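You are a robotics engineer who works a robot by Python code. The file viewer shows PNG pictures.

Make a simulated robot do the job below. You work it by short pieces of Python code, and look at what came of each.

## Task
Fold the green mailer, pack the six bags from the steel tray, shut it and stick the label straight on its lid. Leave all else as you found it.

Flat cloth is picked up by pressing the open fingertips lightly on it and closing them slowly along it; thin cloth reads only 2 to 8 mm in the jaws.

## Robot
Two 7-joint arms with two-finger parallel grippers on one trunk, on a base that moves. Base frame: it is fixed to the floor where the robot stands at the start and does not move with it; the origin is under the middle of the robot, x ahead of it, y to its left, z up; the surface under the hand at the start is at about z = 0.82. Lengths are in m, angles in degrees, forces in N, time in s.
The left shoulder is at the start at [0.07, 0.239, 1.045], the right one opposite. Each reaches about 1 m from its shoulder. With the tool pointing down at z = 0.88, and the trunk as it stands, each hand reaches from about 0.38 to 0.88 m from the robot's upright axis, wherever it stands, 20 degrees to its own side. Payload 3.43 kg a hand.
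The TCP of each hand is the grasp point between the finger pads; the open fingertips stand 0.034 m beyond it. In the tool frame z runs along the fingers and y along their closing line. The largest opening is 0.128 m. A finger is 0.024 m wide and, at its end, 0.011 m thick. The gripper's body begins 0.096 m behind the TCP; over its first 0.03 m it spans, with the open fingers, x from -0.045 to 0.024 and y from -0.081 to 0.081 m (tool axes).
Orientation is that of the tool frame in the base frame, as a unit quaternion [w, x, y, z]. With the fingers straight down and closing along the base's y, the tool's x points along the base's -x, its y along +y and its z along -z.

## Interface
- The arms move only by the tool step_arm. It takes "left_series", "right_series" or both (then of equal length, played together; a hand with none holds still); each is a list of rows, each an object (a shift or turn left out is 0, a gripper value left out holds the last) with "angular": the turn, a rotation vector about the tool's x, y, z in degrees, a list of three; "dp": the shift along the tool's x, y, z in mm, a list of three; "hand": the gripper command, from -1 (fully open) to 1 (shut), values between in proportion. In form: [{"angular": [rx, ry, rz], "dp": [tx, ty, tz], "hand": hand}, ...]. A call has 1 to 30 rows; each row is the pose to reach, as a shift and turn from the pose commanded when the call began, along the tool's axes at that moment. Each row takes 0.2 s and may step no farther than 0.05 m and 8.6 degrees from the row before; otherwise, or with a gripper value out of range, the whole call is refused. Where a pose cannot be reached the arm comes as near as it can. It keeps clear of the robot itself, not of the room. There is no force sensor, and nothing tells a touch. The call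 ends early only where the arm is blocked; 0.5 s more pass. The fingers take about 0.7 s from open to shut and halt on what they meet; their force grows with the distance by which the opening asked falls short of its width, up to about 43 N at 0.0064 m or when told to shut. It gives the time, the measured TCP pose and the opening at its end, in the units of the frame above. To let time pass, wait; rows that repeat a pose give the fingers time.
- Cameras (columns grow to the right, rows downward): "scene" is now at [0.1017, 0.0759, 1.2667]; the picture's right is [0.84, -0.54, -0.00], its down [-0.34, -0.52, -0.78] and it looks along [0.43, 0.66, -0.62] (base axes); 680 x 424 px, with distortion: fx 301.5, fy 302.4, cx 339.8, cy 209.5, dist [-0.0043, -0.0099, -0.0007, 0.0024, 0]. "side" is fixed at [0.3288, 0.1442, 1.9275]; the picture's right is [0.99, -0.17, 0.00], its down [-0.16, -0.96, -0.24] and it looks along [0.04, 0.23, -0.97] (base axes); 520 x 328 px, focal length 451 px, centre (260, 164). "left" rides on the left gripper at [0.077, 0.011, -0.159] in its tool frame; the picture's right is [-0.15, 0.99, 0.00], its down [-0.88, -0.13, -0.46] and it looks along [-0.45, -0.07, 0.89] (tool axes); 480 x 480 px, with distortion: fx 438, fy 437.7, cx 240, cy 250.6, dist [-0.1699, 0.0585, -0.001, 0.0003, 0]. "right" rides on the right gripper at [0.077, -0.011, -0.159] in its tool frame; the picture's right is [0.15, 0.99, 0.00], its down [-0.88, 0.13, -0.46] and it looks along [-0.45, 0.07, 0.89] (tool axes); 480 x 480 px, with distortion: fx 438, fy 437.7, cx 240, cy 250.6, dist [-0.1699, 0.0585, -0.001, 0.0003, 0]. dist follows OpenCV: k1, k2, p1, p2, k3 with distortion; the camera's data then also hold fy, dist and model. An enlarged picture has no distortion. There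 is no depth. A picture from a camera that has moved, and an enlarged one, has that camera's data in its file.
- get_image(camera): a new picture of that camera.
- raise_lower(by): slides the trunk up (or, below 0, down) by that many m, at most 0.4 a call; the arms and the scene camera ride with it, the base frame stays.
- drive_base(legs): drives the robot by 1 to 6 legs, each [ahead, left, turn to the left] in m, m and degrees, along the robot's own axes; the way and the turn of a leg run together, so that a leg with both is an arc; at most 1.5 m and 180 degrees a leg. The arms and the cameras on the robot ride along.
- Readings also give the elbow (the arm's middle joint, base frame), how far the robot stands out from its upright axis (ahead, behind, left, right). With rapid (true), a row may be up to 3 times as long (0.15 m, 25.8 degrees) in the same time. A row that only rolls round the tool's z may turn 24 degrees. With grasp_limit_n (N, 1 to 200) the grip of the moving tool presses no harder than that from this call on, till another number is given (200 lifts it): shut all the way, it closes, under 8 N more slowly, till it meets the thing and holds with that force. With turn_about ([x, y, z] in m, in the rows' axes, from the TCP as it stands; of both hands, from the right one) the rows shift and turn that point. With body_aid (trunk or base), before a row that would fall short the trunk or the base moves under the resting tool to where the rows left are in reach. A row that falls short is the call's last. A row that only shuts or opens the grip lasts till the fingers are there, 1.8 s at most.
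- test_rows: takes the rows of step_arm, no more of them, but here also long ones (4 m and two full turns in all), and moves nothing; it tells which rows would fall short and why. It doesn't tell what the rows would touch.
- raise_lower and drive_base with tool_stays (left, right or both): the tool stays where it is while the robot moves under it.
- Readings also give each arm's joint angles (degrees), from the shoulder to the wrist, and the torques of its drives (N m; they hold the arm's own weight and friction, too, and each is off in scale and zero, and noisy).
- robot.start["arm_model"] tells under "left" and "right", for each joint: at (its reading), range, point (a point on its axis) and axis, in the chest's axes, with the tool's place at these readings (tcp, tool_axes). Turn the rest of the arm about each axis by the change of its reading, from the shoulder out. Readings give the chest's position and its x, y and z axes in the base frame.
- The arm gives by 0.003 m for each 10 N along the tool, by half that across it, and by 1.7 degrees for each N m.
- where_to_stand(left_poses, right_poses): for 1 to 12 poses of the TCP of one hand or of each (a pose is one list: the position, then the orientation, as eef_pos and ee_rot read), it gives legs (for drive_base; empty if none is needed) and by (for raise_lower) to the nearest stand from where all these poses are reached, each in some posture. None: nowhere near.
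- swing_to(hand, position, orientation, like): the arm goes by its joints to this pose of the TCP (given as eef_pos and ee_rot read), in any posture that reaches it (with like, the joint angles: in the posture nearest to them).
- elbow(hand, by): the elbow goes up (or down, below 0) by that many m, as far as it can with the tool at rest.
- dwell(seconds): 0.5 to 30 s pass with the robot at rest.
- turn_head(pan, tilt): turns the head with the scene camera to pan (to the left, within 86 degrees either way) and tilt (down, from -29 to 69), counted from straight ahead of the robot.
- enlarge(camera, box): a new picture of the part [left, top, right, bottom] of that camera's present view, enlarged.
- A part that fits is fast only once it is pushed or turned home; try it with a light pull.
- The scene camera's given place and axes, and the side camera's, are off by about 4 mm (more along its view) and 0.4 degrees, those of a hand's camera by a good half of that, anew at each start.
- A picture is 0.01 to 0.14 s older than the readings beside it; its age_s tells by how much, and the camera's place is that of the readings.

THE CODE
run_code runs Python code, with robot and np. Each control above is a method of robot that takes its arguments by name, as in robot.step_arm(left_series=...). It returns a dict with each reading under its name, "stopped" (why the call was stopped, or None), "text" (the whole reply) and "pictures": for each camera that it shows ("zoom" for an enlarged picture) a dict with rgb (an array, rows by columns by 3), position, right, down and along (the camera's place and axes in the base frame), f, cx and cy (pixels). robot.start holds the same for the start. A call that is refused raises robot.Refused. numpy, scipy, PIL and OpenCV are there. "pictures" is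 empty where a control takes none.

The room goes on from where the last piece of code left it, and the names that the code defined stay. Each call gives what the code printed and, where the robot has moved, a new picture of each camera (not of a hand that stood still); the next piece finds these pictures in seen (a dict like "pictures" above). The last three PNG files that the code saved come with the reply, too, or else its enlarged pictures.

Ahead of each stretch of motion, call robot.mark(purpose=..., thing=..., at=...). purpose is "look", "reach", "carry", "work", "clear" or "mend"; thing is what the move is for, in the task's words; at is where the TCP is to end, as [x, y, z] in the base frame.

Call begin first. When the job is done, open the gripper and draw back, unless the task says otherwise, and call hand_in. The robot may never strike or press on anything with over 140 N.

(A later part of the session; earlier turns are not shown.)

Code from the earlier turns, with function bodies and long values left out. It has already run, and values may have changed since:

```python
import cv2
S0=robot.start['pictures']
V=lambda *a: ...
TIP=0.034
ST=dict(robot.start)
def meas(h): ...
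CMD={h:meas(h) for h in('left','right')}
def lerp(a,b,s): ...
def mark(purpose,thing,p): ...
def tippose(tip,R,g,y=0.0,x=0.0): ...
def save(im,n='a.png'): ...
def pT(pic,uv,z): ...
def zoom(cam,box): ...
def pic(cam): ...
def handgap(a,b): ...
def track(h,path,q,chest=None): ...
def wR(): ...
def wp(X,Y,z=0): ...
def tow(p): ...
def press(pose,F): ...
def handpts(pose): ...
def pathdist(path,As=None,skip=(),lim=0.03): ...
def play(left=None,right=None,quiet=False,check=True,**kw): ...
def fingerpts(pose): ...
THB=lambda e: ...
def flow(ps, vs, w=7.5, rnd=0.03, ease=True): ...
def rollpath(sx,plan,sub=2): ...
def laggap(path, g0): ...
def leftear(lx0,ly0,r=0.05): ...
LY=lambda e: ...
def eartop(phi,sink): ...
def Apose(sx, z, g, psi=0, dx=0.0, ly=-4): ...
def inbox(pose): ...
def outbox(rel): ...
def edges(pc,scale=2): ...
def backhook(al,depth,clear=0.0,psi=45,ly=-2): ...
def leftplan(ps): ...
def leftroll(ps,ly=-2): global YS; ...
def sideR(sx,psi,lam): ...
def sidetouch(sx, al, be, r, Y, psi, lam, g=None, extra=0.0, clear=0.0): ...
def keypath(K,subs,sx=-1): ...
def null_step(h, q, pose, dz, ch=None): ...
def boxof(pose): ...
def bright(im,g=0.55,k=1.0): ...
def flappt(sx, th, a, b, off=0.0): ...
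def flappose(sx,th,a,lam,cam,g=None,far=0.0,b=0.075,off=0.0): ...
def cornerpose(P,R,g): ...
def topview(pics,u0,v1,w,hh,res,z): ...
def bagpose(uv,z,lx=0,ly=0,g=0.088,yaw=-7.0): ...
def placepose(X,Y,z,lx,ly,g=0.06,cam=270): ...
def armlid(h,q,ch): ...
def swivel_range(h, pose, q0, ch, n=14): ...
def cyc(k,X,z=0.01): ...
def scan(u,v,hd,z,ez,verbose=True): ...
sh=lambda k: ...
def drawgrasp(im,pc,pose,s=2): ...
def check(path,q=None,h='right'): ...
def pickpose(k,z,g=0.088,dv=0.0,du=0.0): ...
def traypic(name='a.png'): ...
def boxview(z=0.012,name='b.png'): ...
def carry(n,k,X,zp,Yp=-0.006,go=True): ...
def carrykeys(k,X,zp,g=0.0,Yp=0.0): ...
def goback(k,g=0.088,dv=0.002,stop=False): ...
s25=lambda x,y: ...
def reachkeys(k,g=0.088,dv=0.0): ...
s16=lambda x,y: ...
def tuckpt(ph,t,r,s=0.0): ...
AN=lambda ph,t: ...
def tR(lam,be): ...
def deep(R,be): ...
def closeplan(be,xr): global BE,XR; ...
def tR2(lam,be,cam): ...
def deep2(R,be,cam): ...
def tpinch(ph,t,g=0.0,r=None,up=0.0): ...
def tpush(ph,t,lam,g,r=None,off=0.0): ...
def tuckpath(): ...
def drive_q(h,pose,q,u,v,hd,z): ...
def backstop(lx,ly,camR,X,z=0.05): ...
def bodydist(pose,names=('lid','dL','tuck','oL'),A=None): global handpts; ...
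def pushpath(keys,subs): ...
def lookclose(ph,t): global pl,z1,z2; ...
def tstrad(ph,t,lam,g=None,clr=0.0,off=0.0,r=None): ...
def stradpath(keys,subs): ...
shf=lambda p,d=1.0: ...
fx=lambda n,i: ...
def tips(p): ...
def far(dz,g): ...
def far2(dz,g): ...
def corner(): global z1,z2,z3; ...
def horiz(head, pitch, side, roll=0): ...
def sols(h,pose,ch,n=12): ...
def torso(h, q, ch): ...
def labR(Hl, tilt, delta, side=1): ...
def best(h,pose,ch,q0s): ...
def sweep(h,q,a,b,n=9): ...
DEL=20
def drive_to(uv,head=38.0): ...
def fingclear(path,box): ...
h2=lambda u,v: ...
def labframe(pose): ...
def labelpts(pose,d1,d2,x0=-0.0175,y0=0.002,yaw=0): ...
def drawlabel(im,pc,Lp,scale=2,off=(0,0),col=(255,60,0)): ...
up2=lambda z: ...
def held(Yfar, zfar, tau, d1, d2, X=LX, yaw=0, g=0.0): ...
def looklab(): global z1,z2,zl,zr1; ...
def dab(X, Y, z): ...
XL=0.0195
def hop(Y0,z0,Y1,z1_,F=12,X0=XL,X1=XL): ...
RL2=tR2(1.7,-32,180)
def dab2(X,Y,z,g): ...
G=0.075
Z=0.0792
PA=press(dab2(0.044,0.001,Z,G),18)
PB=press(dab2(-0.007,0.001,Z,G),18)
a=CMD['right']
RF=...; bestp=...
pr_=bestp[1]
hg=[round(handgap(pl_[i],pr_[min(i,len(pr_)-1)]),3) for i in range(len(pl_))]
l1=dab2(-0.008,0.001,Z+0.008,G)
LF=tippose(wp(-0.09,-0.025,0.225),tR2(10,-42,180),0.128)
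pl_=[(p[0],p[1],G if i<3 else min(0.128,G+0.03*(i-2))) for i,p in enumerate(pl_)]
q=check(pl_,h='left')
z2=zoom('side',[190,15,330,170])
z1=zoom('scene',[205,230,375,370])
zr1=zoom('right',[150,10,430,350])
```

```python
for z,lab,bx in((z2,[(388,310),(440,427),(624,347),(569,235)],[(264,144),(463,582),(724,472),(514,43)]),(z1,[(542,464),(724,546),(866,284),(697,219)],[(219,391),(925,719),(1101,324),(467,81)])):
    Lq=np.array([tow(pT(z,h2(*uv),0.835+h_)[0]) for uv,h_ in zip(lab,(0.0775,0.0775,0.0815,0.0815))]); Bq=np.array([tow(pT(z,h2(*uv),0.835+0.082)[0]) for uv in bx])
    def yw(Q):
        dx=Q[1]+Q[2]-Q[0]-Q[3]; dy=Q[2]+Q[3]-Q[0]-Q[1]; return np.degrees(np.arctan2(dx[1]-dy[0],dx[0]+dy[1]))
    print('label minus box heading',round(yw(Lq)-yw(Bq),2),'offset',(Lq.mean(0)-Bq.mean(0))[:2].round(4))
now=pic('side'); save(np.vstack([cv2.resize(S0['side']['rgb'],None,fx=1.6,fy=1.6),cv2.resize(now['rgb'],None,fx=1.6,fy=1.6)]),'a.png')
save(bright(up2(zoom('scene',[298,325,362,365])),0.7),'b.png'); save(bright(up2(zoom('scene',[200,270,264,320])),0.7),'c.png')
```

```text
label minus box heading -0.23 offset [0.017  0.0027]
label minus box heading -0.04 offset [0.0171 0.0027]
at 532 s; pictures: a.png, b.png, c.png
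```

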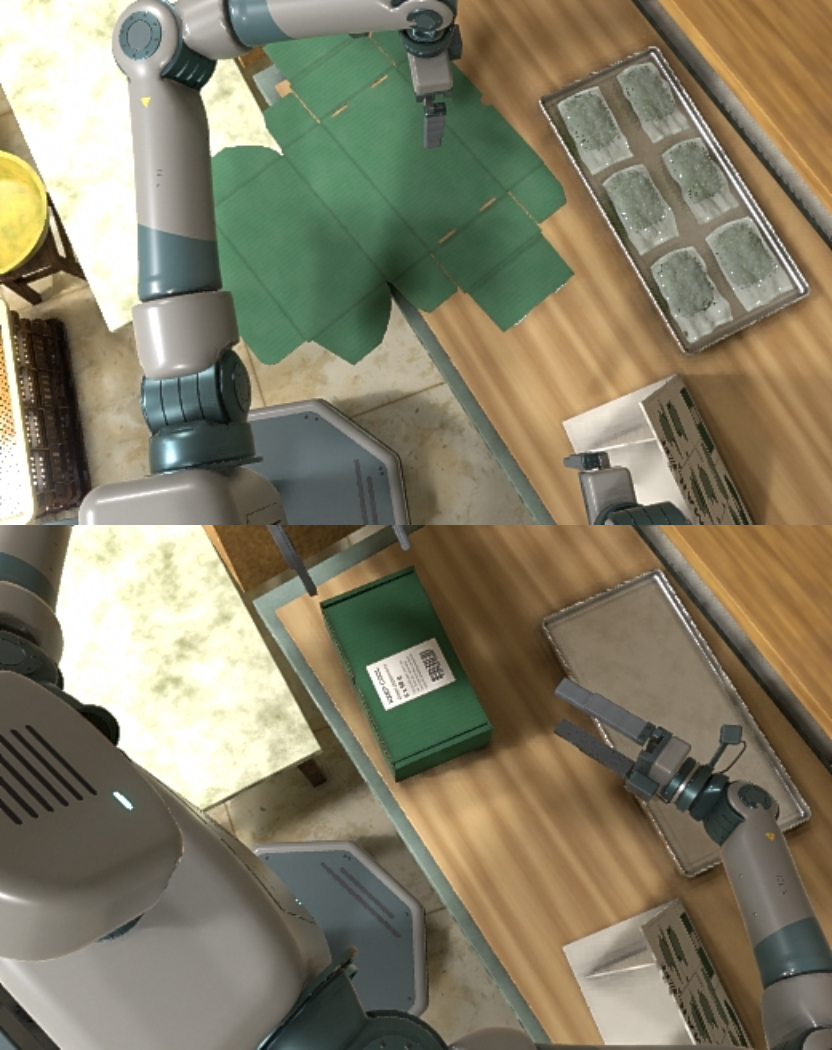

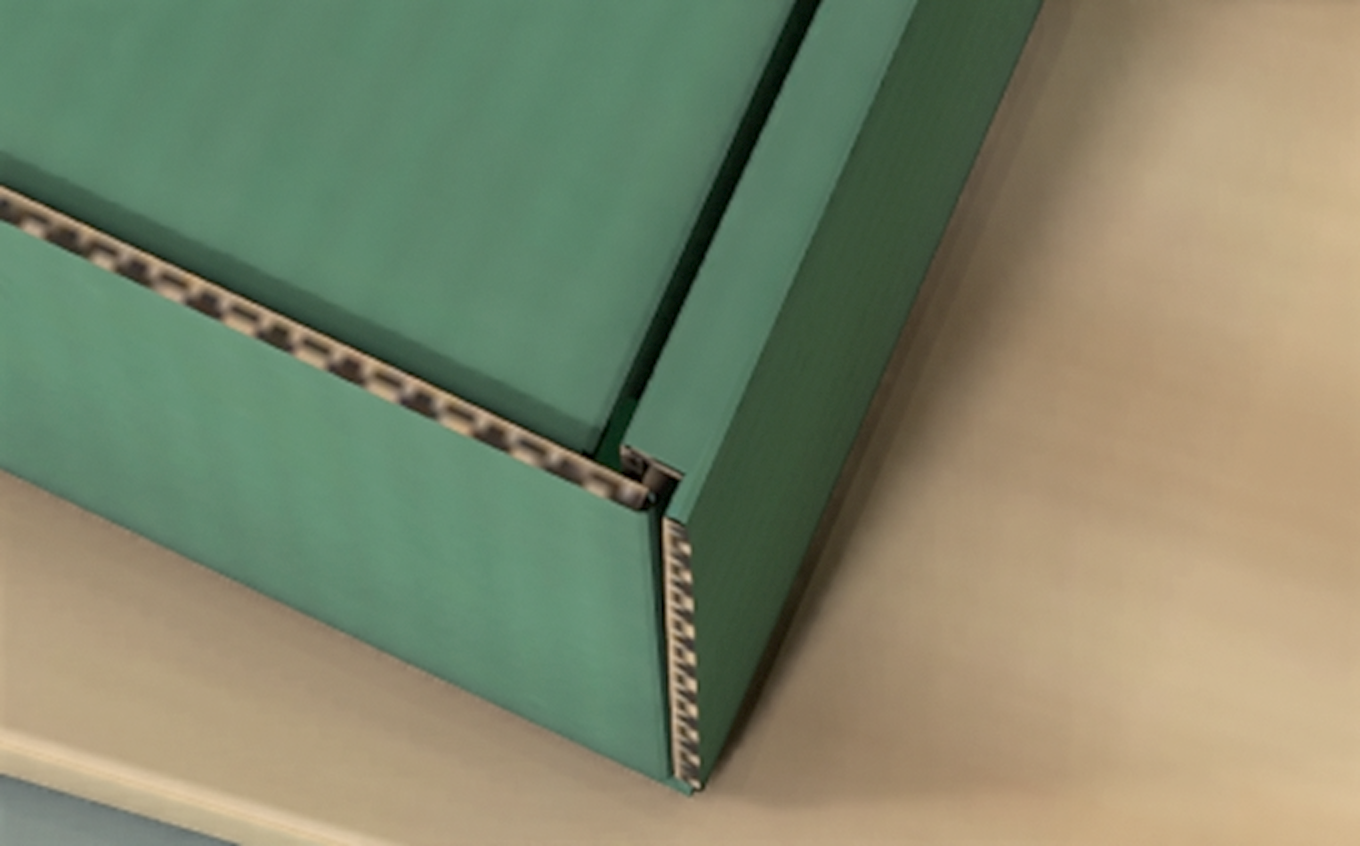

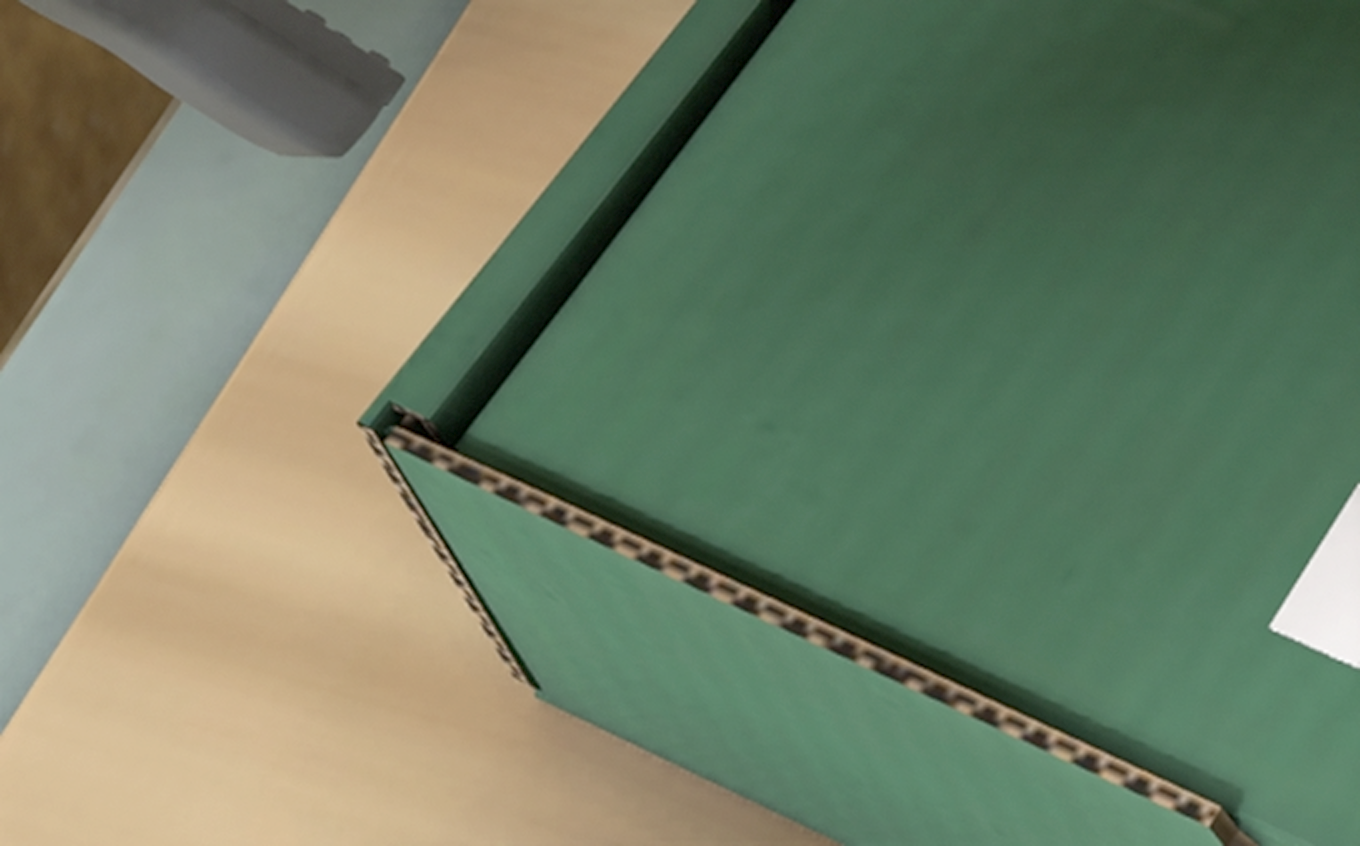

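Request:
hand_in()

```text
Handed in.
```

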